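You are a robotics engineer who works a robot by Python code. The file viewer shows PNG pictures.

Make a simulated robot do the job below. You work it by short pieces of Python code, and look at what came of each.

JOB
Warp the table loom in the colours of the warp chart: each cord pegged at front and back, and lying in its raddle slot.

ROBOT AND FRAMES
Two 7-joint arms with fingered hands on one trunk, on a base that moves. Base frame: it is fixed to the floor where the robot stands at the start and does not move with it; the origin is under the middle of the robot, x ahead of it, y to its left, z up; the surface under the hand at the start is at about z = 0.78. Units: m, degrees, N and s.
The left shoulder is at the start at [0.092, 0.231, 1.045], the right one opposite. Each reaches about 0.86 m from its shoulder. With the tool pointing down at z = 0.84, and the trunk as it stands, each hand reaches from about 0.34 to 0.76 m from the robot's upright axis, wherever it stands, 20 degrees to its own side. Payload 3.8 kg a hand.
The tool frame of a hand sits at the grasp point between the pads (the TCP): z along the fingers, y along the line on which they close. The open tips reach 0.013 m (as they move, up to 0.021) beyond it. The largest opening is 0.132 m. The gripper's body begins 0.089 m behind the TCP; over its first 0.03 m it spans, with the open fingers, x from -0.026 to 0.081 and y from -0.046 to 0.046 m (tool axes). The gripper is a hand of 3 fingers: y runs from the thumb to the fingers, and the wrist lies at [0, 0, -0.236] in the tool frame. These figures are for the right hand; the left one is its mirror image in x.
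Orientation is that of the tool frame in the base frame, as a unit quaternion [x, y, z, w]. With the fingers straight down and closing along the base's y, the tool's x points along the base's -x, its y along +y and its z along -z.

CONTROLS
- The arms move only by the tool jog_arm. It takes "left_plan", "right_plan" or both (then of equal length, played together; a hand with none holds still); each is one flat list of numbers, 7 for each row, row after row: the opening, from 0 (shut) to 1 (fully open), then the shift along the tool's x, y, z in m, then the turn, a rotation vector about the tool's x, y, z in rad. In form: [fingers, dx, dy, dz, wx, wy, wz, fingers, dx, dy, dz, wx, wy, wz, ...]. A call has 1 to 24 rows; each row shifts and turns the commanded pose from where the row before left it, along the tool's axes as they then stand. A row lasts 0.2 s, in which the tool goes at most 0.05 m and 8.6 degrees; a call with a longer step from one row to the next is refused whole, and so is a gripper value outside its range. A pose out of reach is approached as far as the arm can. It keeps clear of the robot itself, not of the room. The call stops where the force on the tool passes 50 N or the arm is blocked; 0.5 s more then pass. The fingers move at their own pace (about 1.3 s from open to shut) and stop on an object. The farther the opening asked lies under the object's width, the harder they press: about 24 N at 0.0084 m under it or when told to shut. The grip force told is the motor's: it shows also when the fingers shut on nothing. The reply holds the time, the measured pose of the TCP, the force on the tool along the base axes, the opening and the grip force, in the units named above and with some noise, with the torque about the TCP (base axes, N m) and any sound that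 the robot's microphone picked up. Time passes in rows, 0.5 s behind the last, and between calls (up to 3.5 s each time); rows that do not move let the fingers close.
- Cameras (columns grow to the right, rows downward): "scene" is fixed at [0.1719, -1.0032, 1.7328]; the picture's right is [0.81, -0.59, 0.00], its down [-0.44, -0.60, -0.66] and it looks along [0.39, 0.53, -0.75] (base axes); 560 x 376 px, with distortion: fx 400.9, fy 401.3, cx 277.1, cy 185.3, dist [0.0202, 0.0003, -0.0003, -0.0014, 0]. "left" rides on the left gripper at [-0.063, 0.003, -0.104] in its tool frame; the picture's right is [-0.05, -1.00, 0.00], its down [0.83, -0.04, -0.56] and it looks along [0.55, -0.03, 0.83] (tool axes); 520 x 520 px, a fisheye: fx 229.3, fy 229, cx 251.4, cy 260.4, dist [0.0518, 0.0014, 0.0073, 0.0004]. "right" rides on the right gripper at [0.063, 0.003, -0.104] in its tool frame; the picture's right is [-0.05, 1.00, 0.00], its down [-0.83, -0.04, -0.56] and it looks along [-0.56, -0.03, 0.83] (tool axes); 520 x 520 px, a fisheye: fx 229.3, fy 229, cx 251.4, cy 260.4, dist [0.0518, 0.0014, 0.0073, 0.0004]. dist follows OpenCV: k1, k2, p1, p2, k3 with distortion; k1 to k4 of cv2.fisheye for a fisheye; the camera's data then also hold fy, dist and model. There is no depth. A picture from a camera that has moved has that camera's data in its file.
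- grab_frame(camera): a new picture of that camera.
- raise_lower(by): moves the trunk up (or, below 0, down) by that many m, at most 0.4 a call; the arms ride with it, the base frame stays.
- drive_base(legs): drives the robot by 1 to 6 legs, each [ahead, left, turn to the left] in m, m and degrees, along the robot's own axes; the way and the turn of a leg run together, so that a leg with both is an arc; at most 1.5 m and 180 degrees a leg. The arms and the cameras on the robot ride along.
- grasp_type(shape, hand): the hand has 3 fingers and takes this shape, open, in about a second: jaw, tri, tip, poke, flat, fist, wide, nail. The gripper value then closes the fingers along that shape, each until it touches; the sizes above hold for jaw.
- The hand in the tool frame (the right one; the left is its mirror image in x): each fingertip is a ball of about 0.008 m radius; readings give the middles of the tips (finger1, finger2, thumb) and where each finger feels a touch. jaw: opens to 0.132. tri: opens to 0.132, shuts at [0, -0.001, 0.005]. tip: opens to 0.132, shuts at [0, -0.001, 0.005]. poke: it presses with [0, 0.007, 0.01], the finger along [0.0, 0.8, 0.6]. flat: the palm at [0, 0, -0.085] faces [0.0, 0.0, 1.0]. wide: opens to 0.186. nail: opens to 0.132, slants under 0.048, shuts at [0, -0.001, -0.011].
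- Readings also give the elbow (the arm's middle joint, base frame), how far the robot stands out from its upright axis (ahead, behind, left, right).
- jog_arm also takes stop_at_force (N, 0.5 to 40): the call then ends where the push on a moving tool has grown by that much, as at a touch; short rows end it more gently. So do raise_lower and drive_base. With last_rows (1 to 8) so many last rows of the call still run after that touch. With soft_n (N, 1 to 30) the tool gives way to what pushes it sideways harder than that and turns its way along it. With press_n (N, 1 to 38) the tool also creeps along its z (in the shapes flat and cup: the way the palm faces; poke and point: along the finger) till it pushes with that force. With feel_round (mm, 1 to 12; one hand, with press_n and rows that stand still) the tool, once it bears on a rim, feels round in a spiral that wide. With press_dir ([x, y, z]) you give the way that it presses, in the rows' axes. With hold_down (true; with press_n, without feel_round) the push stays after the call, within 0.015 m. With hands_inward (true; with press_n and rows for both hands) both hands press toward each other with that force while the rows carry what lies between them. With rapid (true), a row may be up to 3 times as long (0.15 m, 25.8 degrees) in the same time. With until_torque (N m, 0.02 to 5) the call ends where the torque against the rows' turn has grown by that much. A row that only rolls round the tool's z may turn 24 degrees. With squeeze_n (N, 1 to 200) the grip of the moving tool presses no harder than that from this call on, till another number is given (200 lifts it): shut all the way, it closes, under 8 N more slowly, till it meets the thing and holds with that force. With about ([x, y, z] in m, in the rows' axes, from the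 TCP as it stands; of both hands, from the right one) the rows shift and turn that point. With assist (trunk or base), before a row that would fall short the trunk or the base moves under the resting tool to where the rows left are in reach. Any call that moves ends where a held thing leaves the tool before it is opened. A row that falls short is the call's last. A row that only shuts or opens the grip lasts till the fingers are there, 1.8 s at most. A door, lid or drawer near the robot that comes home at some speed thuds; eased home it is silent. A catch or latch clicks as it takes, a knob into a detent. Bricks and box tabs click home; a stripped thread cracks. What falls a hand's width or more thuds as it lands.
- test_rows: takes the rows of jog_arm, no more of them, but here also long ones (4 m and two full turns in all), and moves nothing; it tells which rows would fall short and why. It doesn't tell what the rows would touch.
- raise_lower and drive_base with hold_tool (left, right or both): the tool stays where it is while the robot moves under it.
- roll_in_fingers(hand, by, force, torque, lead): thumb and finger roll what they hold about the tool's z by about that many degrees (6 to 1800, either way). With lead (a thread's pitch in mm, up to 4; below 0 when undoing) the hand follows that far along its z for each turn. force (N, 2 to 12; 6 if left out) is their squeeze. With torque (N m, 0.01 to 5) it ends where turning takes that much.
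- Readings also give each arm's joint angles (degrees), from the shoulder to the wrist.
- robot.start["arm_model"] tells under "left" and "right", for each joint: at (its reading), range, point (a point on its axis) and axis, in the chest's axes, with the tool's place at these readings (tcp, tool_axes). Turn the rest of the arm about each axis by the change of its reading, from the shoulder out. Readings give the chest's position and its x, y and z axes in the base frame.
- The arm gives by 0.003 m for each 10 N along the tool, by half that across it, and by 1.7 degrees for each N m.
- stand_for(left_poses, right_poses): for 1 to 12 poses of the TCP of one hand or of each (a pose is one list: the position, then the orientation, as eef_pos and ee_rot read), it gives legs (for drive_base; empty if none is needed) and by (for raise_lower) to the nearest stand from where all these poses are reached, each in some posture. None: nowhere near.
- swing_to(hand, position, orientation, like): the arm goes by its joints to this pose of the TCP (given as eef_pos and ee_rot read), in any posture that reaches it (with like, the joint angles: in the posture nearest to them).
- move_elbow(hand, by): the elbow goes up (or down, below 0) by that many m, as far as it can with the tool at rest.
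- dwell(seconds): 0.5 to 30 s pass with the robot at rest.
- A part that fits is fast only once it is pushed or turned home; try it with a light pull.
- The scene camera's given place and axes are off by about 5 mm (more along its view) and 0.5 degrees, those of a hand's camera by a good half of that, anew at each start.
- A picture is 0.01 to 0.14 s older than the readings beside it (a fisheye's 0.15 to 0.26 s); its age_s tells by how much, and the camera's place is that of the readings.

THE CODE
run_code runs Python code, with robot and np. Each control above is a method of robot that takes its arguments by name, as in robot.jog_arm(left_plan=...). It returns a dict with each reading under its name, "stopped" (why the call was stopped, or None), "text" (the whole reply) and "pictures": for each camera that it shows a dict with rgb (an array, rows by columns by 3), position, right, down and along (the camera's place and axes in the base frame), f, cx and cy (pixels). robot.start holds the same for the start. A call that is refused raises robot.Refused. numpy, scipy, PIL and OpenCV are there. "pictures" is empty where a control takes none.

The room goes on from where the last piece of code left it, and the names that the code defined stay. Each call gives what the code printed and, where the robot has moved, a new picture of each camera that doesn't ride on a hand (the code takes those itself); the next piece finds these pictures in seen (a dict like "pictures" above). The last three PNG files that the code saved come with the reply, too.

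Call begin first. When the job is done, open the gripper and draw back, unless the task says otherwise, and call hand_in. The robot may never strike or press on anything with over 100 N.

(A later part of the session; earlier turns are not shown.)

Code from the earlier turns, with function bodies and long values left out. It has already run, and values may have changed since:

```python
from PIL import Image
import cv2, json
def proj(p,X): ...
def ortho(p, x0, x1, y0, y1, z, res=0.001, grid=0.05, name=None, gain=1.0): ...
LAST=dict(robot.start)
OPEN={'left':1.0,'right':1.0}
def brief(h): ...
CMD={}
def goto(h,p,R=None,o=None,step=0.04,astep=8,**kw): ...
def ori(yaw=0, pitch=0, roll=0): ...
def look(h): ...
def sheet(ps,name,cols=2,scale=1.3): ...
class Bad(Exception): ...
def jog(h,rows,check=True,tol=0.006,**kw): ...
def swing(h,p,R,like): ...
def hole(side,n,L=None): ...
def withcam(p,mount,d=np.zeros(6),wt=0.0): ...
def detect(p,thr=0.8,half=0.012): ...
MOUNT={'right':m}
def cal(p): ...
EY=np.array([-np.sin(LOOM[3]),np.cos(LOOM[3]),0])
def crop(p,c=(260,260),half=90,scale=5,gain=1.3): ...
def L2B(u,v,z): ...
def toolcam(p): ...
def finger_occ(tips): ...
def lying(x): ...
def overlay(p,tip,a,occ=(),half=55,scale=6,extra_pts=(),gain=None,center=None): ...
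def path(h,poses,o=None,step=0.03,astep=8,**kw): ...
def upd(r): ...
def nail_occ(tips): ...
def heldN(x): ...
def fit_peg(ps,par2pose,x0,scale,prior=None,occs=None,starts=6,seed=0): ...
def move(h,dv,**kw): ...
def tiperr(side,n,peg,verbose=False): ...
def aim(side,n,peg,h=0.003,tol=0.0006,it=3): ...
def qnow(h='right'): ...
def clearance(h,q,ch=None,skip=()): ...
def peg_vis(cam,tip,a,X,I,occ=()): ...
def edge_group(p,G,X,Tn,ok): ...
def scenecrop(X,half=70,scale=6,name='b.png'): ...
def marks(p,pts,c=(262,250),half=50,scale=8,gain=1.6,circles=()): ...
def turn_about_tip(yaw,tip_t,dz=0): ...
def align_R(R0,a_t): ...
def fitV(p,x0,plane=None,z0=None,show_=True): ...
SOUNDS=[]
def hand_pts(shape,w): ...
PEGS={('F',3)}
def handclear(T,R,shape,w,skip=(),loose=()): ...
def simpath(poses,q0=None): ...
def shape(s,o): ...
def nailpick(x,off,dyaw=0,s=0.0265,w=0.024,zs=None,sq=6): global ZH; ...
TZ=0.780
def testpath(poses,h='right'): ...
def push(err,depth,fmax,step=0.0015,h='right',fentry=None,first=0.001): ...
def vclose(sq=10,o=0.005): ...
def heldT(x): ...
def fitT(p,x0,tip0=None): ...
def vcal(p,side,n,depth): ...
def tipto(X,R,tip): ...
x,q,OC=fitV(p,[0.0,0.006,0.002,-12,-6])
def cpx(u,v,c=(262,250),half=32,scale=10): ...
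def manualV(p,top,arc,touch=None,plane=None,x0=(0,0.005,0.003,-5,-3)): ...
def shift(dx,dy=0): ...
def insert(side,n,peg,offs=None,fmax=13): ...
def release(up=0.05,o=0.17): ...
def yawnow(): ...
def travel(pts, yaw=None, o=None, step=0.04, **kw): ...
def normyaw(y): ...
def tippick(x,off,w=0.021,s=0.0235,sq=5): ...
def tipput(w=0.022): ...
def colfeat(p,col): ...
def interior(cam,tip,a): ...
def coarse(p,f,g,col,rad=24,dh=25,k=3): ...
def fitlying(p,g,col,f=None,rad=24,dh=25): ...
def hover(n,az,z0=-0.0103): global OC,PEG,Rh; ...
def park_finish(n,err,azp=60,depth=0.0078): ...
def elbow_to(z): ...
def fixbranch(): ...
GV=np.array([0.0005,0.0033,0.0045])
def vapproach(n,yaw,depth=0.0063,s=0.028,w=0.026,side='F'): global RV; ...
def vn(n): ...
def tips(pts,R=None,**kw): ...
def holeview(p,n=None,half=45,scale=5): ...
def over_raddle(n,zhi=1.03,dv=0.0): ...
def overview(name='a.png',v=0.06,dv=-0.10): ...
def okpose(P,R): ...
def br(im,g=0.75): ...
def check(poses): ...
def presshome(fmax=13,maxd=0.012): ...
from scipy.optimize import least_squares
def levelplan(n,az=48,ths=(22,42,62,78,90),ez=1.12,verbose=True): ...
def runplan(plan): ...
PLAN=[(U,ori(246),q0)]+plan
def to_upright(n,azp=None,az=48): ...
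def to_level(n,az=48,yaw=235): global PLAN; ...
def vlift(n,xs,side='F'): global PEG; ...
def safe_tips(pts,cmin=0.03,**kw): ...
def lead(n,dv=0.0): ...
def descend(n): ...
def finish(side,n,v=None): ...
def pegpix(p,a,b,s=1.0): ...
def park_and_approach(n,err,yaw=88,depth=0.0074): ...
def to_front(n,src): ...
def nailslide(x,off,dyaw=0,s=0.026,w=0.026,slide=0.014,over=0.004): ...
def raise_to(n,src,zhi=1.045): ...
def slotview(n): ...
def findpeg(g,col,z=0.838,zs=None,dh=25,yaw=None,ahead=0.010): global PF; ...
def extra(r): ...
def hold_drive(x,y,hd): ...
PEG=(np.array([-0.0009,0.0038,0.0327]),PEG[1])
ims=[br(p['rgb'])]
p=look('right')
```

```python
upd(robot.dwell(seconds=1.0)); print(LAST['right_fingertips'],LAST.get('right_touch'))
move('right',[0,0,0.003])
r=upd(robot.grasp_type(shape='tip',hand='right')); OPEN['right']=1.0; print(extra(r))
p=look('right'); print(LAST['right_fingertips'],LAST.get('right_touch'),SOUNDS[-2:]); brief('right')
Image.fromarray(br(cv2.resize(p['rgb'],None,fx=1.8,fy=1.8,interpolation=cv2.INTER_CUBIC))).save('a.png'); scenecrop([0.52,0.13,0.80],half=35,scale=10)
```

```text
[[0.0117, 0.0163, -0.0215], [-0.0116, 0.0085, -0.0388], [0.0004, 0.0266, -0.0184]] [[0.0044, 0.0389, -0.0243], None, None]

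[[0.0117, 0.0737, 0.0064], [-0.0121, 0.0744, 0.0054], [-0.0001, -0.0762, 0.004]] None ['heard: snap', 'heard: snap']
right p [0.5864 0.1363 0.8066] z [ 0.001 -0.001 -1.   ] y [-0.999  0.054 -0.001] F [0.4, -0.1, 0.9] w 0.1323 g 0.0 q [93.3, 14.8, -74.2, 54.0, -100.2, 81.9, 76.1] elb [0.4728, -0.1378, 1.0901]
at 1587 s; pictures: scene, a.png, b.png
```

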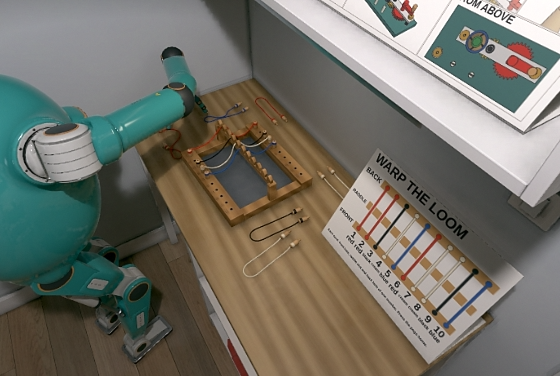

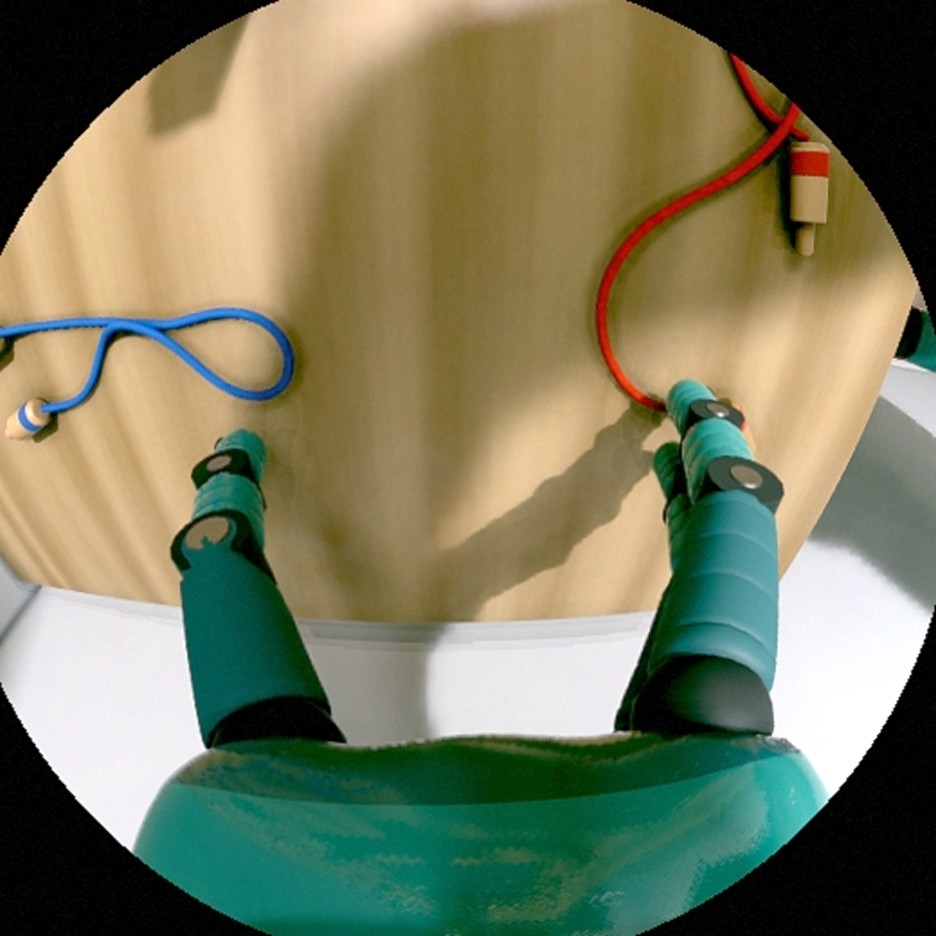

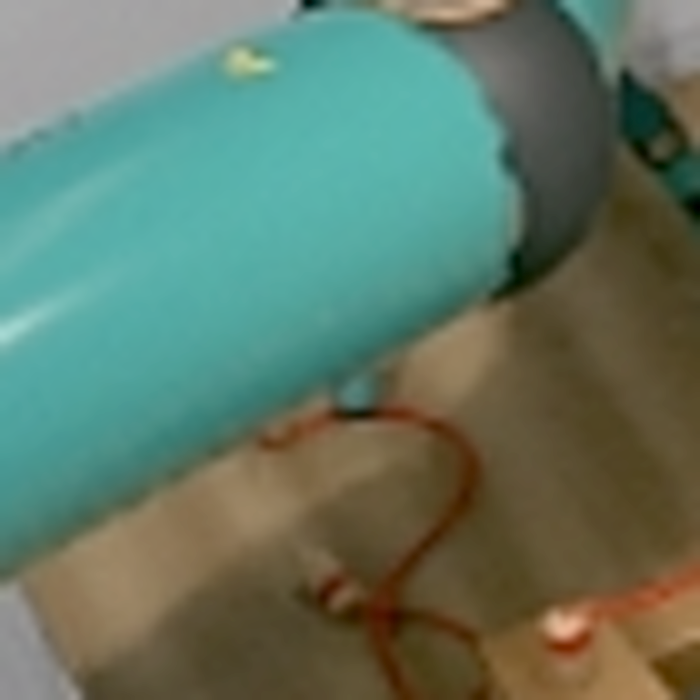

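```python
move('right',[0,0,0.07],step=0.015); travel([0.49,0.07,0.90],87,o=0.9)
p=cal(look('right'))
Image.fromarray(br(ortho(p,0.36,0.62,-0.10,0.22,TZ+0.0065,res=0.0004))).save('a.png')
```

```text
at 1590 s; pictures: scene, a.png
```

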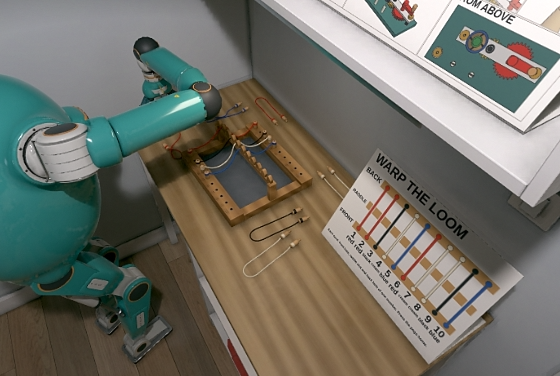

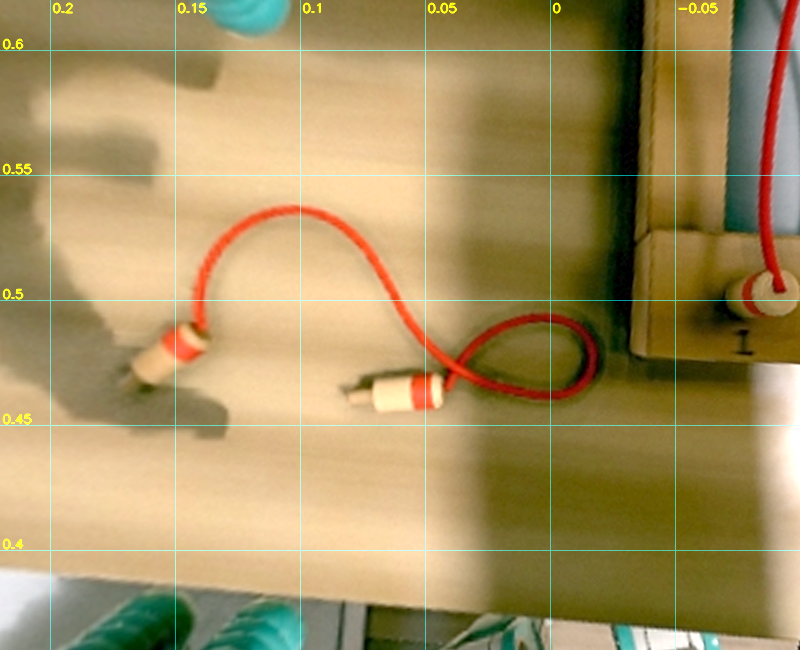

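```python
def vlift(n,xs,side='F'):
    global PEG
    p2=vclose(10,0.003); f=np.array(LAST['right_fingertips'])
    if abs(f[0,1]-f[1,1])>0.0045 or f[:2,1].max()>0.0118:
        jog('right',[[0.2,0,0,0,0,0,0]]*3); p=look('right')
        sheet([cv2.resize(br(crop(q,(260,250),60,3,1.0)),(360,360)) for q in (p2,p)],'a.png',scale=1.3); raise Bad('lopsided, reopened')
    tipH=vcal(p2,side,n,xs[2]); PEG=(np.array([0.5*tipH[0],0.0022+0.3*(tipH[1]-0.003),tipH[2]]),np.array([0,0,1.0]))
    move('right',[0,0,0.009],step=0.003); move('right',[0,0,0.03],step=0.012); PEGS.discard((side,n))
    print(LAST['right_fingertips'],LAST.get('right_touch'),LAST['right_grip_force'])
    if not LAST.get('right_touch') or LAST['right_grip_force']<2: raise Bad('lost')
    return p2
def insert(side,n,peg,offs=None,fmax=13):
    offs=offs or [(0,0)]+[(0.0019*np.cos(t),0.0019*np.sin(t)) for t in np.radians([0,120,240,60,180,300])]
    err,p=aim(side,n,peg,h=0.0025,tol=0.0005)
    base=CMD['right'][0]-err; n0=len(SOUNDS)
    for ox,oy in offs:
        P0=base+[ox,oy,0]; goto('right',P0+[0,0,0.002],step=0.004); log=[]; ok=True
        for dep,lim in ((0.0007,1.9),(0.0017,2.2),(0.0027,2.6),(0.0037,3.1),(0.0049,3.6),(0.006,4.2)):
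            goto('right',P0-[0,0,dep],step=0.003,stop_at_force=2.5); upd(robot.dwell(seconds=0.5)); F=LAST['right_mean force']; log.append('%.1f:%s'%(dep*1000,np.round(F,1).tolist()))
            if F[2]>lim: ok=False; break
        print('(%.1f %.1f)'%(ox*1000,oy*1000),' '.join(log))
        if ok: break
        goto('right',P0+[0,0,0.002],step=0.004)
        if dep>0.004: return 'doubt',p
    if not ok: return 'not entered',p
    log=[]; res='limit'
    for dep in np.arange(0.008,0.0181,0.002):
        goto('right',P0-[0,0,dep],step=0.003,stop_at_force=12); upd(robot.dwell(seconds=0.5)); F=LAST['right_mean force']; log.append('%.0f:%s'%(dep*1000,np.round(F,1).tolist()))
        if any('snap' in s for s in SOUNDS[n0:]): res='snap'; break
        if F[2]>(fmax if dep>0.009 else 7.2): res='force'; break
    print(res,' '.join(log)); return res,p
shape('nail',0.18)
x,off,im=findpeg([0.476,0.157,128],'red',z=0.825,dh=15); print(clearance('right',qnow(),skip=('tip',)))
p=nailpick(x,off,s=0.0258); ims0=[cv2.resize(br(crop(p,(255,250),70,3,1.0)),(360,360))]
travel([[0.45,0.10,0.93],[0.425,-0.02,0.94],[0.425,-0.12,0.91],[0.435,-0.22,0.90]],235,step=0.03)
to_level(7)
err,ims=hover(7,48); sheet(ims0+ims,'a.png',cols=2,scale=1.1); print(LAST['right_width'])
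```

```text
peg [  0.4779   0.1535 126.5192] score 1.28 1.66
(0.069, 'lwall/fore')
touch at 0.7766 [[0.0104, 0.0157, -0.0022], None, [0.0003, -0.0207, -0.0027]]
[[0.0118, 0.0104, -0.0105], [-0.0114, 0.0111, -0.0108], [0.0003, -0.0139, -0.0137]] [[0.0077, 0.0072, -0.0094], [-0.0101, 0.0072, -0.0094], [-0.0012, -0.008, -0.0094]] 6.0
[[0.0122, 0.0096, -0.0111], [-0.0114, 0.0111, -0.0108], [0.0002, -0.0142, -0.0119]] [[0.0065, 0.0061, -0.0109], [-0.0103, 0.0051, -0.011], [-0.0009, -0.0078, -0.0116]] 4.1 0.0084
right p [ 0.4896 -0.2443  0.8823] z [0.671 0.742 0.001] y [ 0.742 -0.671  0.001] F [0.2, 0.1, -0.1] w 0.0083 g 4.1 q [-2.7, 89.1, -45.3, 122.9, -109.9, -51.7, -108.2] elb [0.2492, -0.5836, 1.1197]
in hand [ -3.9  -0.3 -10.2] [-0.2  1. ] score 1.13
clear (4.3, 'fbeam')
tip-hole mm [-1.3  2.5  4.2] axis [ 0.004  0.001 -1.   ] ['F7', 'F8']
tip-hole mm [0.6 0.4 1.6] axis [ 0.003 -0.    -1.   ] ['F7', 'F8']
tip-hole mm [-0.8 -1.1  4.5] axis [ 0.003 -0.001 -1.   ] ['F7', 'F8']
0.0083
at 1625 s; pictures: scene, a.png
```

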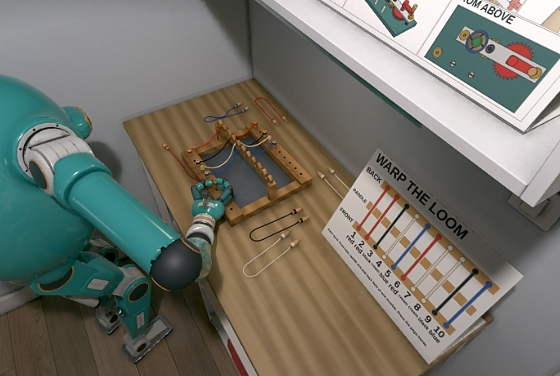

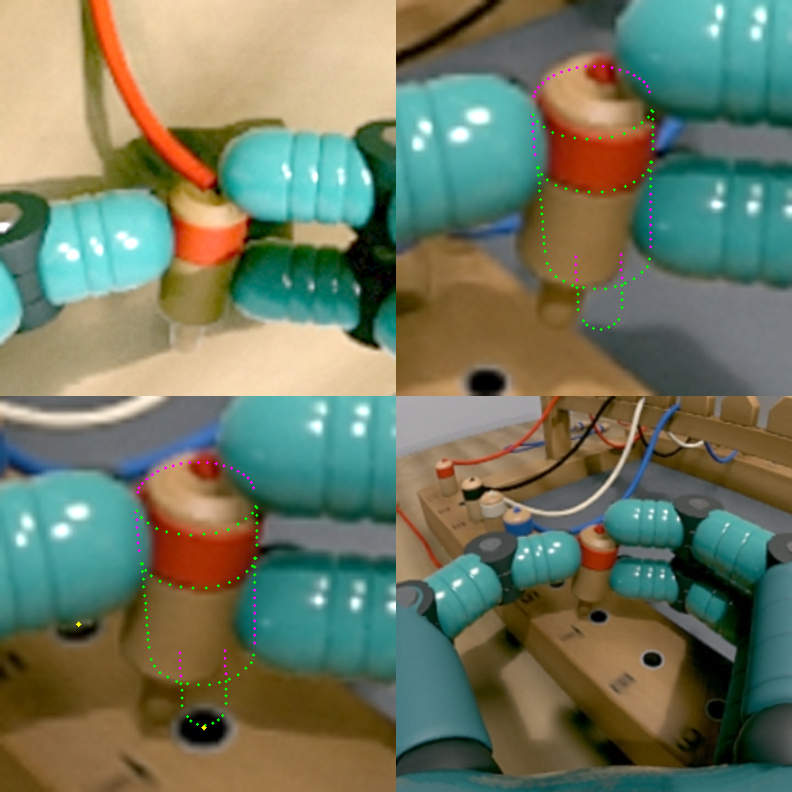

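```python
to_upright(7)
T=np.array([0.412,-0.215,TZ-0.002]); print(handclear(T,ori(205),'nail',0.024))
travel([[0.43,-0.225,0.86],[T[0],T[1],TZ+0.015]],205)
goto('right',T,step=0.004,stop_at_force=2.0); print(LAST['right_fingertips'],LAST.get('right_touch'),LAST['right_width']); brief('right')
jog('right',[[0.18,0,0,0,0,0,0]]*3); move('right',[0,0,0.045],step=0.012)
x,off,im=findpeg([0.406,-0.218,200],'red',z=0.825,dh=25)
tip,a=lying(x); T=tip-0.026*a; T[2]=TZ-0.002; print(handclear(T,ori(x[2]),'nail',0.024),off)
sheet([im,cv2.resize(br(PF['rgb']),(450,450))],'a.png')
```

```text
right p [ 0.4898 -0.2451  0.8831] z [-0.002  0.004 -1.   ] y [ 0.82  -0.572 -0.004] F [0.6, 0.2, -0.2] w 0.008 g 3.9 q [74.3, 90.6, -67.4, 130.9, -92.1, 75.9, -71.1] elb [0.3792, -0.5171, 1.1918]
(10.8, 'fbeam')
[[0.0119, 0.0087, -0.0112], [-0.0114, 0.0111, -0.0108], [-0.001, -0.0141, -0.0126]] [[0.0058, 0.0076, -0.0099], [-0.0098, 0.0052, -0.0106], [-0.0024, -0.0068, -0.0106]] 0.0071
right p [ 0.4109 -0.2154  0.7781] z [ 0.  0. -1.] y [ 0.424 -0.906  0.   ] F [0.0, 0.7, 1.7] w 0.0071 g 4.3 q [61.7, 78.4, -75.4, 138.3, -117.5, 72.7, -21.7] elb [0.4032, -0.4953, 1.1147]
peg [  0.4009  -0.2262 182.7164] score 1.26 1.64
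(29.1, 'pegF5') [ 0.0005 -0.0003 -0.0005]
at 1647 s; pictures: scene, a.png
```

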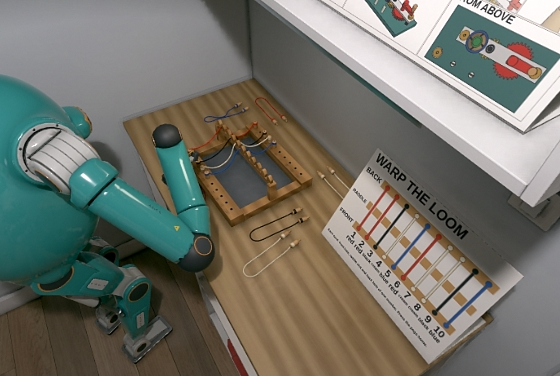

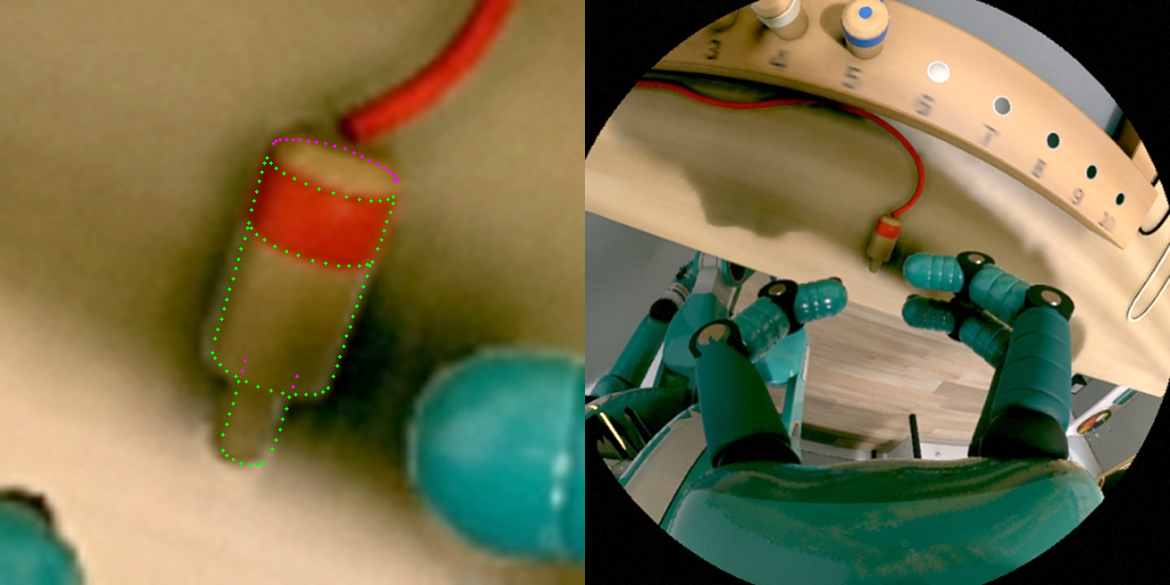

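```python
def fitH(p,z0,x0=None):
    q=toolcam(p); oc=finger_occ(p['tips']) if z0>0 else nail_occ(p['tips'])
    best=None
    for s0 in ([x0] if x0 is not None else [(0,-0.001,z0,-3,0),(-0.003,-0.001,z0,-13,0)]):
        x,sc_=fit_peg([q],heldN,s0,[0.001,0.001,0.0005,2,2],occs=[oc],prior=lambda x:0.03*((x[2]-z0)/0.001)**2+0.03*(x[4]/3)**2)
        if best is None or sc_>best[1]: best=(x,sc_)
    x,sc_=best; print('in hand',(x[:3]*1000).round(1),x[3:].round(1),'score %.2f'%sc_); return x,q,oc
def goodpick(x,off,col,s=0.0255,**kw):
    for k in range(3):
        p=nailpick(x,off,s=s,**kw); xh,q,oc=fitH(p,-0.0103); im=overlay(q,*heldN(xh),oc,half=45,scale=4)
        if -0.0013<xh[0]<0.0026 and abs(xh[3]+2)<5.5: return [im]
        print('re-pick'); P=CMD['right'][0]
        goto('right',[P[0],P[1],TZ-0.002],step=0.005,stop_at_force=2.0); jog('right',[[0.18,0,0,0,0,0,0]]*3); move('right',[0,0,0.045],step=0.012)
        y=yawnow(); x,off,im=findpeg([x[0],x[1],y],col,z=0.825,dh=25,yaw=y); kw.pop('dyaw',None); x[2]=y+((x[2]-y+180)%360-180)
    raise Bad('pick')
ims0=goodpick(x,off,'red')
travel([[0.43,-0.235,0.87]],225,step=0.03)
to_level(7)
err,ims=hover(7,48); sheet(ims0+ims,'a.png',cols=2,scale=1.1); print(LAST['right_width'])
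```

```text
touch at 0.7767 [[0.012, 0.0167, -0.0035], None, [0.0002, -0.0207, -0.003]]
[[0.0118, 0.0123, -0.0112], [-0.0119, 0.0113, -0.0112], [0.0002, -0.0145, -0.0122]] [[0.0111, 0.0069, -0.0094], [-0.0108, 0.0078, -0.0086], [-0.0001, -0.0086, -0.011]] 6.2
[[0.0118, 0.0123, -0.0112], [-0.0119, 0.0113, -0.0112], [0.0002, -0.0145, -0.0122]] [[0.0108, 0.0058, -0.0107], [-0.0107, 0.0058, -0.0099], [0.0002, -0.0079, -0.0103]] 6.1 0.0095
in hand [  1.3  -0.8 -10.3] [-1.2 -1.7] score 1.44
[  17.   84.   -7.  143. -114.   77.  -72.] [ 0.32  0.18 -0.93] [0.002 0.005 0.008] -0.003 (0.047, 'frame/tip') [ 0.3  -0.56  1.11]
[  23.  118.  -46.  138. -102.    3.  -88.] [ 0.34  0.58 -0.74] [0.017 0.03  0.014] -0.014 (0.035, 'frame/tip') [ 0.28 -0.54  1.28]
[   8.  114.  -47.  132. -107.  -28.  -95.] [ 0.45  0.76 -0.46] [0.002 0.006 0.008] 0.005 (0.052, 'frame/tip') [ 0.29 -0.55  1.25]
[  -3.  102.  -43.  128. -106.  -43. -103.] [ 0.58  0.79 -0.2 ] [0.    0.005 0.008] 0.007 (0.052, 'frame/tip') [ 0.27 -0.58  1.19]
[  -2.   89.  -46.  123. -110.  -52. -108.] [0.67 0.74 0.  ] [0.001 0.    0.008] 0.0 (0.041, 'frame/knuckle') [ 0.25 -0.58  1.12]
Traceback (most recent call last):
  File "code183", line 18, in <module>
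    to_level(7)
    ~~~~~~~~^^^
  File "code138", line 12, in to_level
    if not ok: levelplan(n,az); raise Bad('plan')
                                ^^^^^^^^^^^^^^^^^
Bad: plan
at 1657 s; pictures: scene
```

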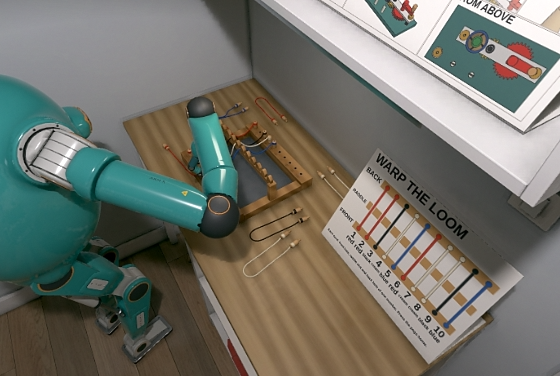

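```python
def to_level(n,az=48,yaw=235):
    global PLAN
    U=hole('F',n)+[0,0,0.062]; travel(U,yaw); elbow_to(1.19); q0=qnow()
    if not(q0[0]>25 and q0[2]<-5 and q0[5]>0): raise Bad('branch %s'%q0)
    plan,ok=levelplan(n,az,verbose=False)
    if not ok: levelplan(n,az); raise Bad('plan')
    PLAN=[(U,ori(yaw),q0)]+plan
    for P,R,q in plan:
        swing('right',P,R,q)
        if np.abs(qnow()-q).max()>25: raise Bad('posture')
    brief('right')
to_level(7)
err,ims=hover(7,48); sheet(ims0+ims,'a.png',cols=2,scale=1.1); print(LAST['right_width'])
```

```text
right p [ 0.4898 -0.2461  0.8826] z [ 0.672  0.741 -0.   ] y [ 0.741 -0.672  0.004] F [-0.3, -0.4, 0.2] w 0.0091 g 5.7 q [0.6, 90.4, -49.7, 123.2, -108.6, -53.4, -109.2] elb [0.2572, -0.5825, 1.122]
in hand [  1.5  -0.9 -10.2] [-1.2  0.3] score 1.48
clear (-1.1, 'fbeam')
no holes seen
tip-hole mm [-0.7 -1.2  2.9] axis [-0.001 -0.    -1.   ] []
tip-hole mm [-1.4  2.4  3. ] axis [ 0.001 -0.001 -1.   ] ['F8']
tip-hole mm [0.1 1.2 3.6] axis [ 0.     0.001 -1.   ] ['F7', 'F8']
0.0091
at 1672 s; pictures: scene, a.png
```

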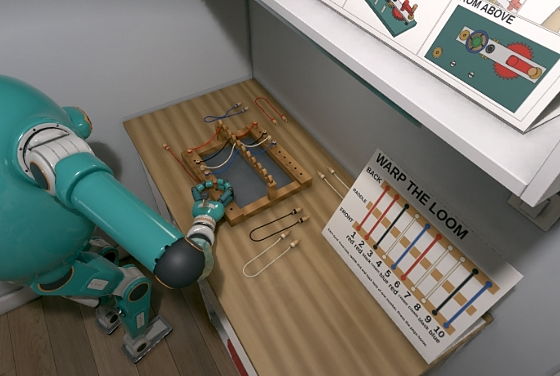

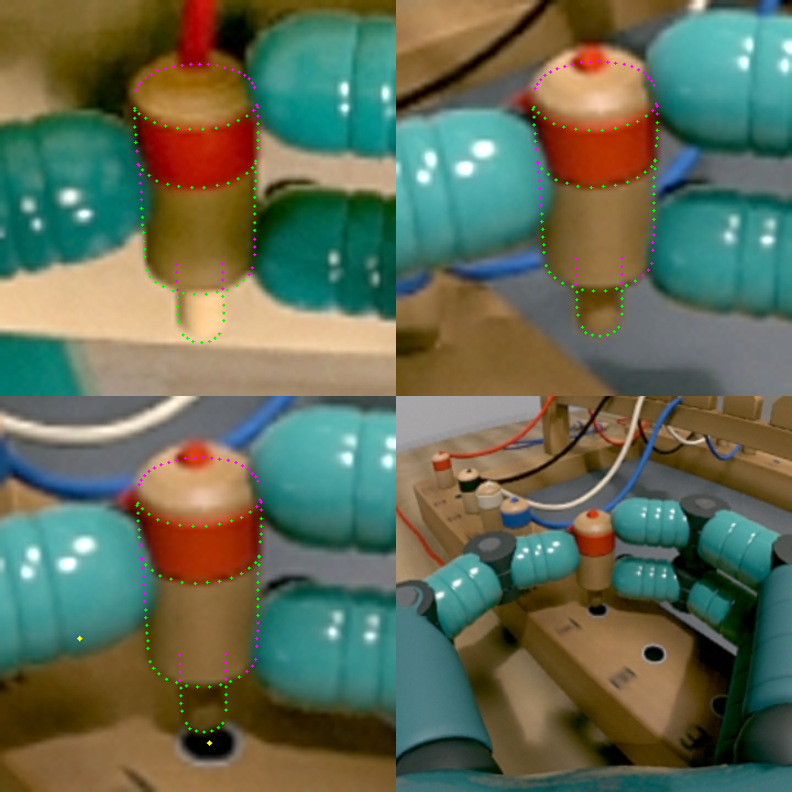

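```python
for yw in (50,58,66):
    G=hole('F',7)+[0,0,0.0225]; print(yw,handclear(G-ori(yw).apply(GV),ori(yw),'tip',0.026))
xs=park_and_approach(7,err,yaw=58,depth=0.0068)
```

```text
50 (14.1, 'fbeam')
58 (14.1, 'fbeam')
66 (14.1, 'fbeam')
limit | 1.0:[-0.1, -0.3, -0.1] 2.3:[-0.0, -0.2, 0.1] 3.6:[-0.2, -0.3, 0.9] 4.9:[0.1, -0.5, 1.4] 6.2:[-0.4, -0.0, 2.6] 6.8:[-0.3, -0.7, 1.7]
right p [ 0.4912 -0.2447  0.882 ] z [-0.004  0.003 -1.   ] y [ 0.821 -0.571 -0.004] F [-0.3, -0.4, 0.1] w 0.0201 g 0.1 q [68.0, 89.4, -59.4, 130.7, -92.6, 78.9, -71.1] elb [0.3841, -0.5159, 1.179]
clear (14.2, 'fbeam') standing: depth 5.5 tilt [0.5 1. ] score 1.22 4
off centre mm [-1.4 -0.2  1.7]
at 1705 s; pictures: scene, a.png
```

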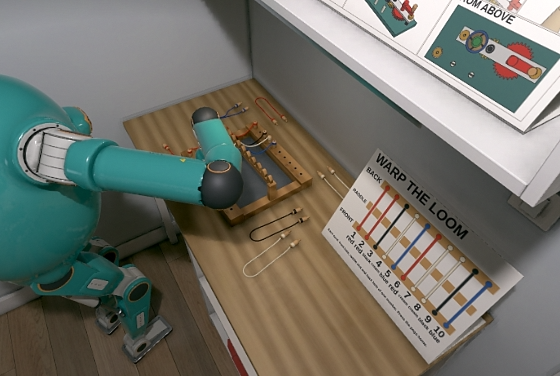

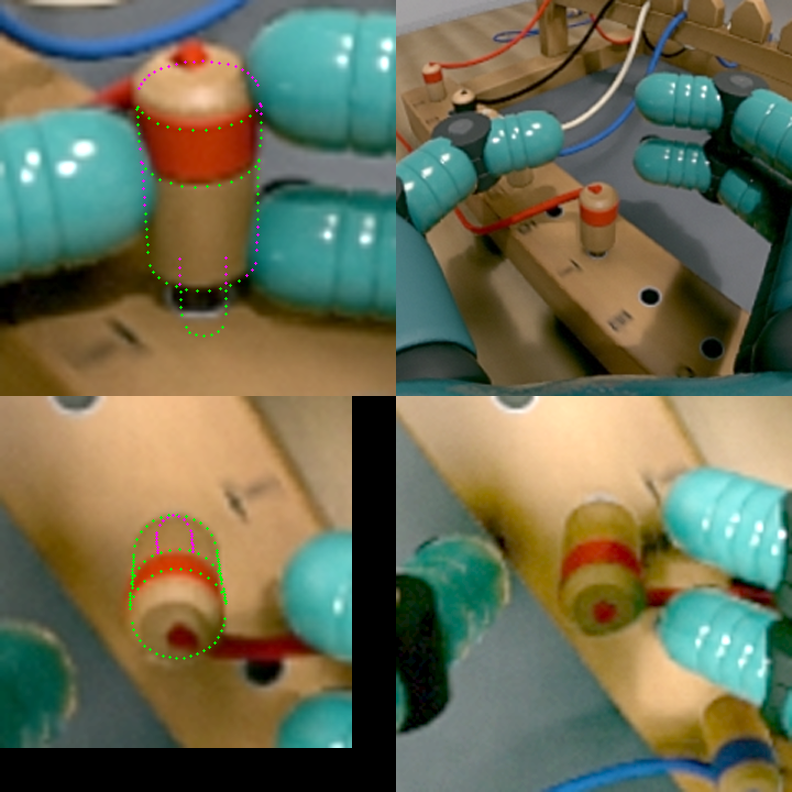

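```python
def sideaim(side,n,dv=0.007,h=0.013):
    H=hole(side,n); tips([H+dv*EY+[0,0,h]],step=0.01,stop_at_force=2.5)
    e1,p=tiperr(side,n,PEG); e2,p=tiperr(side,n,PEG); err=0.5*(e1+e2)
    return CMD['right'][0]-err,p
def insert(side,n,peg,offs=None,fmax=13,base=None):
    offs=offs or [(0,0)]+[(0.0019*np.cos(t),0.0019*np.sin(t)) for t in np.radians([0,120,240,60,180,300])]
    if base is None:
        err,p=aim(side,n,peg,h=0.0025,tol=0.0005); base=CMD['right'][0]-err
    else:
        goto('right',base+[0,0,0.012],step=0.005); goto('right',base+[0,0,0.003],step=0.004,stop_at_force=2.5); err,p=tiperr(side,n,peg)
    n0=len(SOUNDS)
    for ox,oy in offs:
        P0=base+[ox,oy,0]; goto('right',P0+[0,0,0.002],step=0.004); log=[]; ok=True
        for dep,lim in ((0.0007,1.9),(0.0017,2.2),(0.0027,2.6),(0.0037,3.1),(0.0049,3.6),(0.006,4.2)):
            goto('right',P0-[0,0,dep],step=0.003,stop_at_force=2.5); upd(robot.dwell(seconds=0.5)); F=LAST['right_mean force']; log.append('%.1f:%s'%(dep*1000,np.round(F,1).tolist()))
            if F[2]>lim: ok=False; break
        print('(%.1f %.1f)'%(ox*1000,oy*1000),' '.join(log))
        if ok: break
        goto('right',P0+[0,0,0.002],step=0.004)
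        if dep>0.004: return 'doubt',p
    if not ok: return 'not entered',p
    log=[]; res='limit'
    for dep in np.arange(0.008,0.0181,0.002):
        goto('right',P0-[0,0,dep],step=0.003,stop_at_force=12); upd(robot.dwell(seconds=0.5)); F=LAST['right_mean force']; log.append('%.0f:%s'%(dep*1000,np.round(F,1).tolist()))
        if any('snap' in s for s in SOUNDS[n0:]): res='snap'; break
        if F[2]>(fmax if dep>0.009 else 7.2): res='force'; break
    print(res,' '.join(log)); return res,p
def finish(side,n,v=None,base=None,**kw):
    res,p0=insert(side,n,PEG,base=base,**kw)
    p=look('right'); print(res,LAST['right_fingertips'],LAST['right_grip_force'],SOUNDS[-3:])
    if res=='snap':
        release(0.05); PEGS.add((side,n))
        if side=='B': overview(v=vn(n) if v is None else v)
    else:
        sheet([holeview(p0),cv2.resize(br(crop(p,(260,250),45,5,1)),(450,450))],'a.png'); raise Bad(res)
p2=vlift(7,xs); print(PEG)
RV=ori(88)
tips([L2B(-0.025,vn(7),0.858),L2B(-0.025,vn(2),0.858),L2B(0.0,vn(2),0.852)],step=0.02)
base,p=sideaim('F',2)
sheet([holeview(p),cv2.resize(br(p['rgb']),(450,450))],'a.png',scale=1.3)
```

```text
[[0.0124, 0.0124, 0.0059], [-0.0118, 0.0094, 0.0048], [0.0002, -0.0084, 0.0046]] [[0.0069, 0.008, 0.0068], [-0.0061, 0.0076, 0.0043], [0.0001, -0.0023, 0.0046]] 8.6 0.0008 [0.12, 0.01, 0.08]
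Traceback (most recent call last):
  File "code186", line 36, in <module>
    p2=vlift(7,xs); print(PEG)
  File "code181", line 6, in vlift
    sheet([cv2.resize(br(crop(q,(260,250),60,3,1.0)),(360,360)) for q in (p2,p)],'a.png',scale=1.3); raise Bad('lopsided, reopened')
                                                                                                     ^^^^^^^^^^^^^^^^^^^^^^^^^^^^^^^
Bad: lopsided, reopened
at 1709 s; pictures: scene, a.png
```

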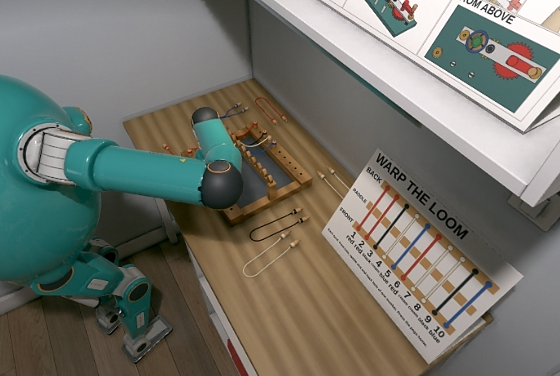

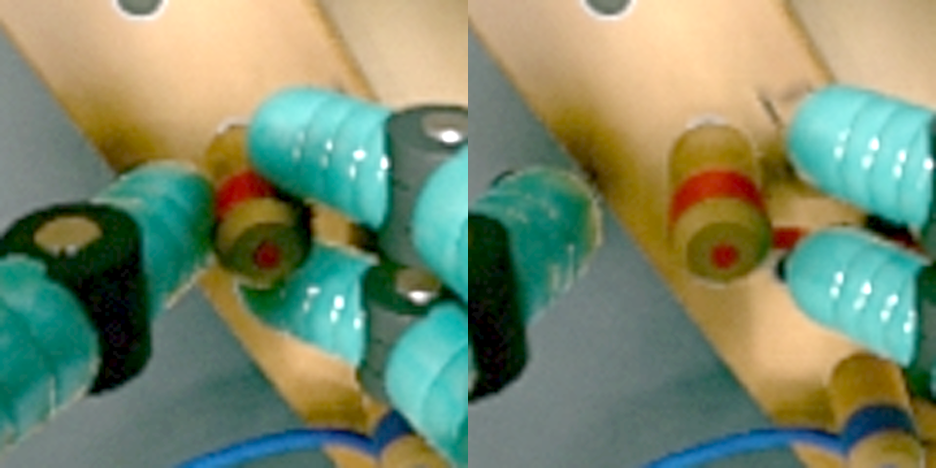

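```python
def vlift(n,xs,side='F'):
    global PEG
    p2=vclose(10,0.003); f=np.array(LAST['right_fingertips'])
    if abs(f[0,1]-f[1,1])>0.0045 or f[:2,1].max()>0.0130:
        jog('right',[[0.2,0,0,0,0,0,0]]*3); p=look('right')
        sheet([cv2.resize(br(crop(q,(260,250),60,3,1.0)),(360,360)) for q in (p2,p)],'a.png',scale=1.3); raise Bad('lopsided, reopened')
    tipH=vcal(p2,side,n,xs[2]); PEG=(np.array([0.5*tipH[0],0.0022+0.3*(tipH[1]-0.003),tipH[2]]),np.array([0,0,1.0]))
    move('right',[0,0,0.009],step=0.003); move('right',[0,0,0.03],step=0.012); PEGS.discard((side,n))
    print(LAST['right_fingertips'],LAST.get('right_touch'),LAST['right_grip_force'])
    if not LAST.get('right_touch') or LAST['right_grip_force']<2: raise Bad('lost')
    return p2
p2=vlift(7,xs); print(PEG)
RV=ori(88)
tips([L2B(-0.025,vn(7),0.858),L2B(-0.025,vn(2),0.858),L2B(0.0,vn(2),0.852)],step=0.02)
base,p=sideaim('F',2); print(LAST['right_fingertips'],LAST.get('right_touch'))
sheet([holeview(p),cv2.resize(br(p['rgb']),(450,450))],'a.png',scale=1.3)
```

```text
[[0.0123, 0.0096, 0.005], [-0.0123, 0.0085, 0.0042], [0.0, -0.011, 0.0024]] [[0.0059, 0.0071, 0.005], [-0.0059, 0.0069, 0.0043], [0.0004, -0.0038, 0.0035]] 7.3 0.0066 [-0.39, -0.04, -0.09]
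tip by hole [ 0.9  3.3 32. ] 3
[[0.0123, 0.0096, 0.005], [-0.0123, 0.0085, 0.0042], [-0.0005, -0.0106, 0.0034]] [[0.0074, 0.0072, 0.0048], [-0.0056, 0.0065, 0.0039], [-0.0001, -0.003, 0.0028]] 10.2
(array([0.0005, 0.0023, 0.032 ]), array([0., 0., 1.]))
tip-hole mm [-1.2  7.9 12.6] axis [ 0.003  0.    -1.   ] ['F2', 'F6', 'B2']
tip-hole mm [-1.   7.8 13. ] axis [ 0.003  0.    -1.   ] ['F2', 'F6', 'B2']
[[0.0119, 0.0098, 0.006], [-0.0123, 0.0085, 0.0042], [-0.0005, -0.0106, 0.0034]] [[0.0073, 0.0076, 0.0046], [-0.0057, 0.005, 0.0039], [0.0002, -0.0031, 0.0037]]
at 1720 s; pictures: scene, a.png
```

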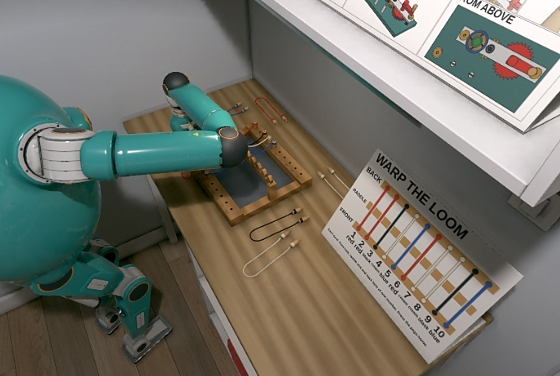

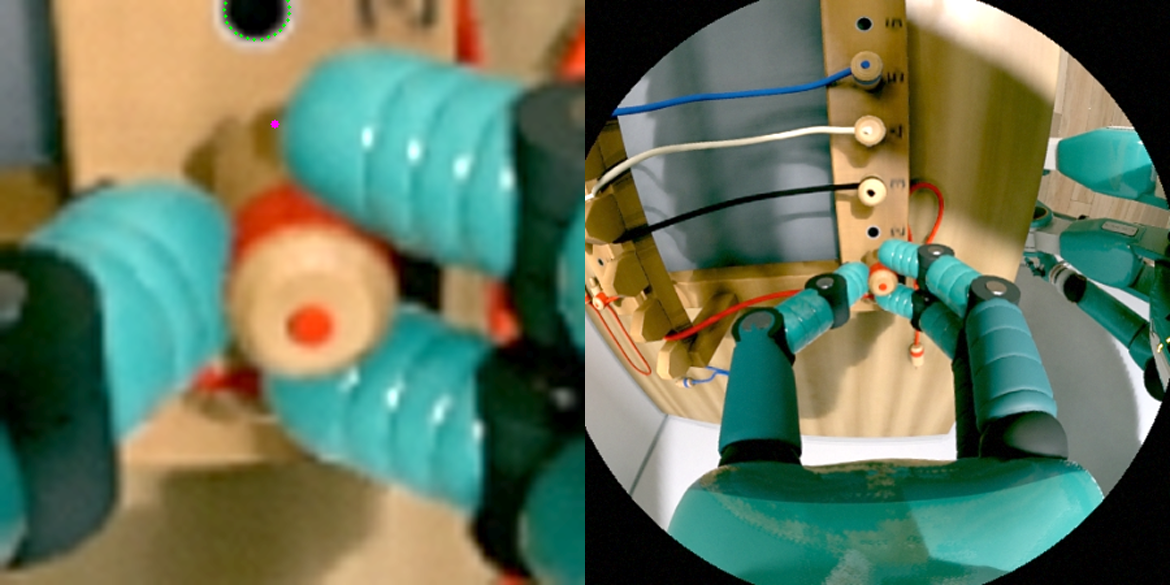

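```python
finish('F',2,base=base)
print(LAST.get('right_touch'))
travel([0.45,-0.02,0.91],87,o=0.7)
p=cal(look('right'))
Image.fromarray(br(ortho(p,0.36,0.58,-0.16,0.14,TZ+0.0065,res=0.0004))).save('a.png')
```

```text
tip-hole mm [-0.6  0.4  3.1] axis [ 0.003  0.    -1.   ] ['F6']
(0.0 0.0) 0.7:[-0.4, 0.1, -0.2] 1.7:[0.1, 0.0, 0.1] 2.7:[0.2, -0.1, -0.1] 3.7:[-0.2, -0.0, 0.4] 4.9:[-0.1, 0.0, 1.3] 6.0:[-0.1, -0.2, 1.5]
heard: snap
snap 8:[0.1, -0.3, 2.9] 10:[-0.2, -0.3, 4.6] 12:[0.7, -0.5, 6.8] 14:[0.2, -0.6, 4.8] 16:[0.0, -1.5, 5.8]
snap [[0.0121, 0.0104, 0.005], [-0.0117, 0.0067, 0.0045], [-0.0005, -0.0106, 0.0034]] 9.6 ['heard: snap', 'heard: snap', 'heard: snap']
None
at 1740 s; pictures: scene, a.png
```

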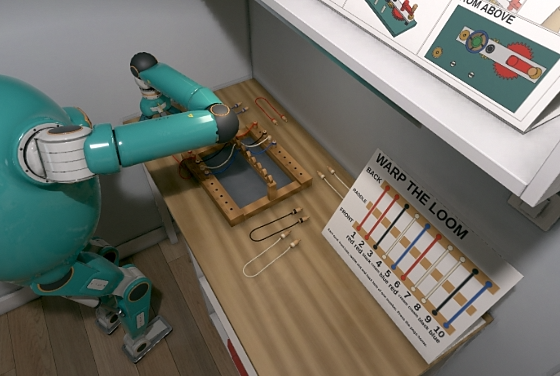

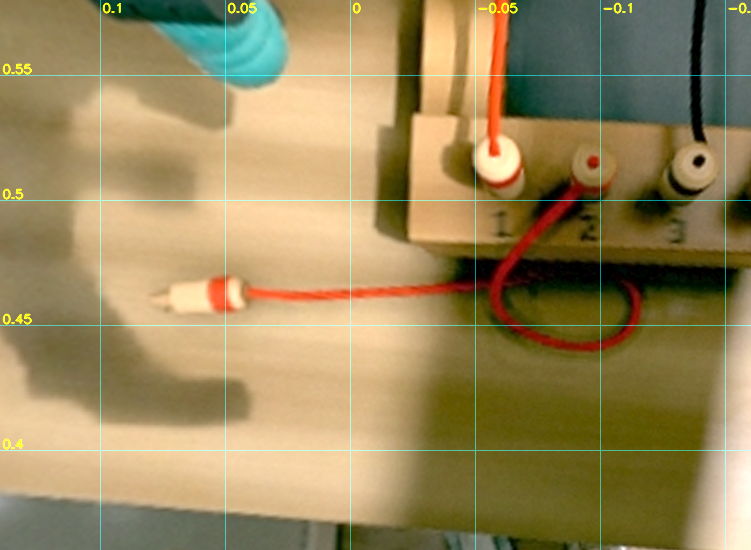

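```python
shape('nail',0.18)
x,off,im=findpeg([0.461,0.06,93],'red',z=0.825,dh=15)
ims0=goodpick(x,off,'red')
travel([[0.435,0.03,0.90],[0.42,-0.10,0.93],[0.435,-0.22,0.90]],235,step=0.03)
to_level(7)
err,ims=hover(7,48); sheet(ims0+ims,'a.png',cols=2,scale=1.1); print(LAST['right_width'])
```

```text
peg [ 0.462   0.0575 94.5386] score 1.35 1.71
touch at 0.7770 [[0.0117, 0.0173, -0.0027], [-0.0106, 0.0167, -0.0035], [0.0005, -0.0207, -0.0027]]
[[0.0116, 0.013, -0.0114], [-0.0113, 0.0105, -0.011], [0.0001, -0.015, -0.0114]] [[0.0101, 0.0087, -0.0074], [-0.0108, 0.0077, -0.0081], [0.0, -0.0079, -0.0116]] 6.3
[[0.0116, 0.013, -0.0114], [-0.0118, 0.0119, -0.011], [0.0001, -0.015, -0.0114]] [[0.0076, 0.0061, -0.0103], [-0.0109, 0.0048, -0.0095], [0.0002, -0.0077, -0.0109]] 4.3 0.0091
in hand [ -0.6  -0.7 -10.2] [-1.9 -0.1] score 1.52
right p [ 0.4898 -0.2446  0.8823] z [ 0.673  0.74  -0.001] y [ 0.74  -0.673 -0.001] F [0.0, -1.2, -0.3] w 0.009 g 4.3 q [-3.4, 89.1, -44.5, 123.1, -109.8, -51.4, -108.3] elb [0.246, -0.5848, 1.1176]
in hand [ -0.6  -0.8 -10.2] [-5.5  0.6] score 1.48
clear (4.3, 'fbeam')
tip-hole mm [-2.6  2.2  4. ] axis [-0.004  0.005 -1.   ] ['F7', 'F8']
no holes seen
tip-hole mm [ 3.2 -3.   2.2] axis [ 0.004 -0.001 -1.   ] []
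no holes seen
tip-hole mm [-0.5 -0.8  2.4] axis [ 0.002 -0.    -1.   ] []
0.0086
at 1772 s; pictures: scene, a.png
```

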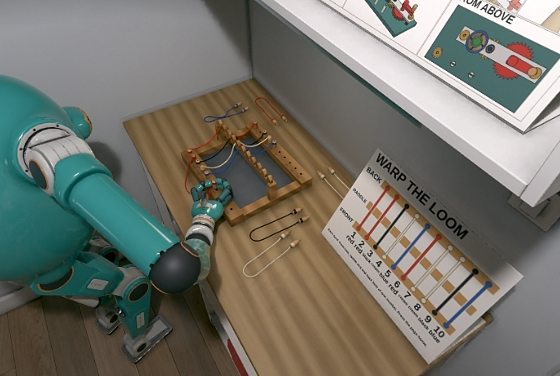

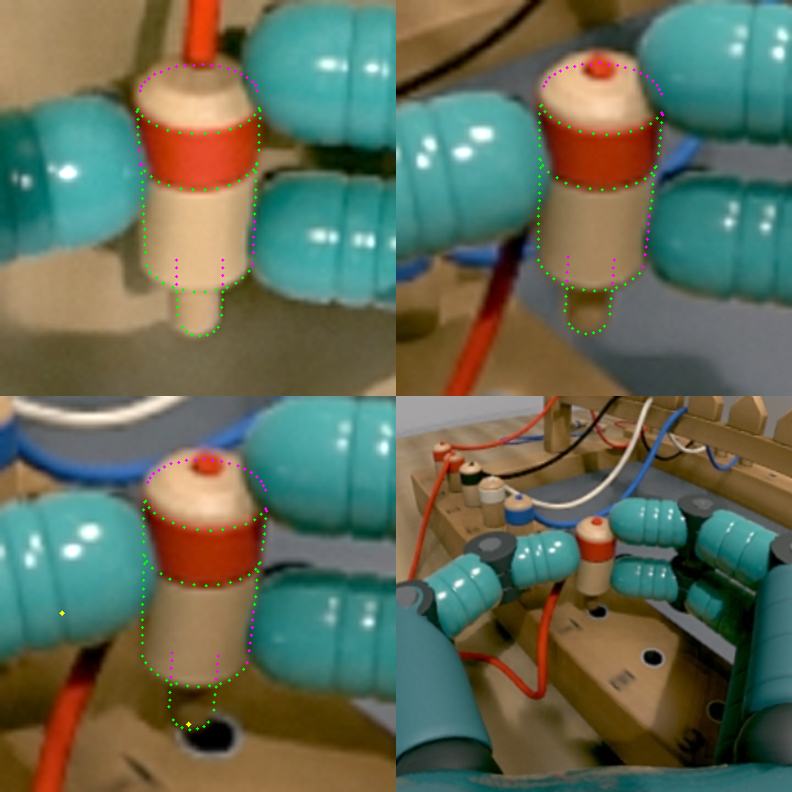

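```python
def loomfix(p,sides='FB',thr=0.8,verbose=True,sp=0.0015):
    pc=cal(p); keep=lambda L:[d for d in L if d[0] in sides and np.linalg.norm(hole(d[0],d[1])-pc['position'])<0.3 and (d[0],d[1]) not in PEGS]
    D=keep(detect(pc,thr,half=0.0095))
    if len(D)<3:
        have={(d[0],d[1]) for d in D}; D+=[d for d in keep(detect(pc,0.84,half=0.013)) if (d[0],d[1]) not in have]
    if not D: print('no holes seen'); return np.zeros(6),D
    def res(d):
        q=withcam(p,MOUNT[p['hand']],d)
        return np.r_[d[:3]/sp,d[3:]/0.002,((proj(q,np.array([hole(a[0],a[1]) for a in D]))-np.array([a[2] for a in D]))/0.35).ravel()]
    s=least_squares(res,np.zeros(6),loss='soft_l1',x_scale=0.001)
    if verbose: print('holes',[a[0]+str(a[1]) for a in D],'d mm',(s.x[:3]*1000).round(1),'deg',np.degrees(s.x[3:]).round(2),'rms px %.2f'%(0.35*np.sqrt(np.mean(s.fun[6:]**2))))
    return s.x,D
err,p=aim('F',7,PEG); loomfix(p)
Image.fromarray(overlay(toolcam(p),*PEG,OC,half=45,scale=5,extra_pts=p['holes_t'])).save('b.png')
```

```text
tip-hole mm [-2.6  1.6  4.2] axis [ 0.004 -0.001 -1.   ] ['F7', 'F8']
tip-hole mm [0.2 0.1 3.3] axis [ 0.003  0.001 -1.   ] ['F7', 'F8']
holes ['F7', 'F8'] d mm [-2.3  1.4  0.3] deg [ 0.02  0.   -0.03] rms px 0.44
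at 1774 s; pictures: scene, b.png
```

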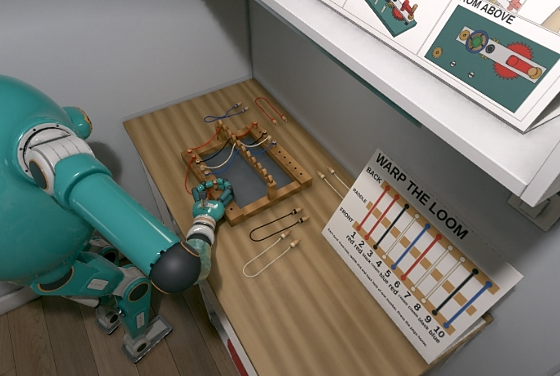

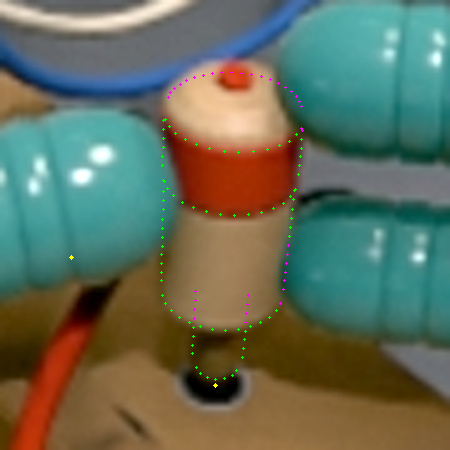

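```python
xs=park_and_approach(7,err,yaw=88,depth=0.0076)
```

```text
force | 1.0:[0.1, -0.6, 0.6] 2.3:[0.1, -0.9, 1.5] 3.6:[0.0, -0.4, 2.4] 4.9:[0.5, -0.3, 2.1] 6.2:[0.2, -0.4, 3.2] 7.5:[0.1, -1.0, 4.6]
right p [ 0.49   -0.2447  0.8837] z [-0.001 -0.003 -1.   ] y [ 0.817 -0.577  0.001] F [-0.5, 0.1, 0.3] w 0.0212 g 0.1 q [70.2, 90.0, -61.8, 131.0, -92.5, 78.1, -70.6] elb [0.381, -0.5192, 1.1826]
clear (13.4, 'fbeam') standing: depth 6.3 tilt [-2.2 -1.7] score 1.35 4
off centre mm [ 0.2  0.  -1.3]
at 1805 s; pictures: scene, a.png
```

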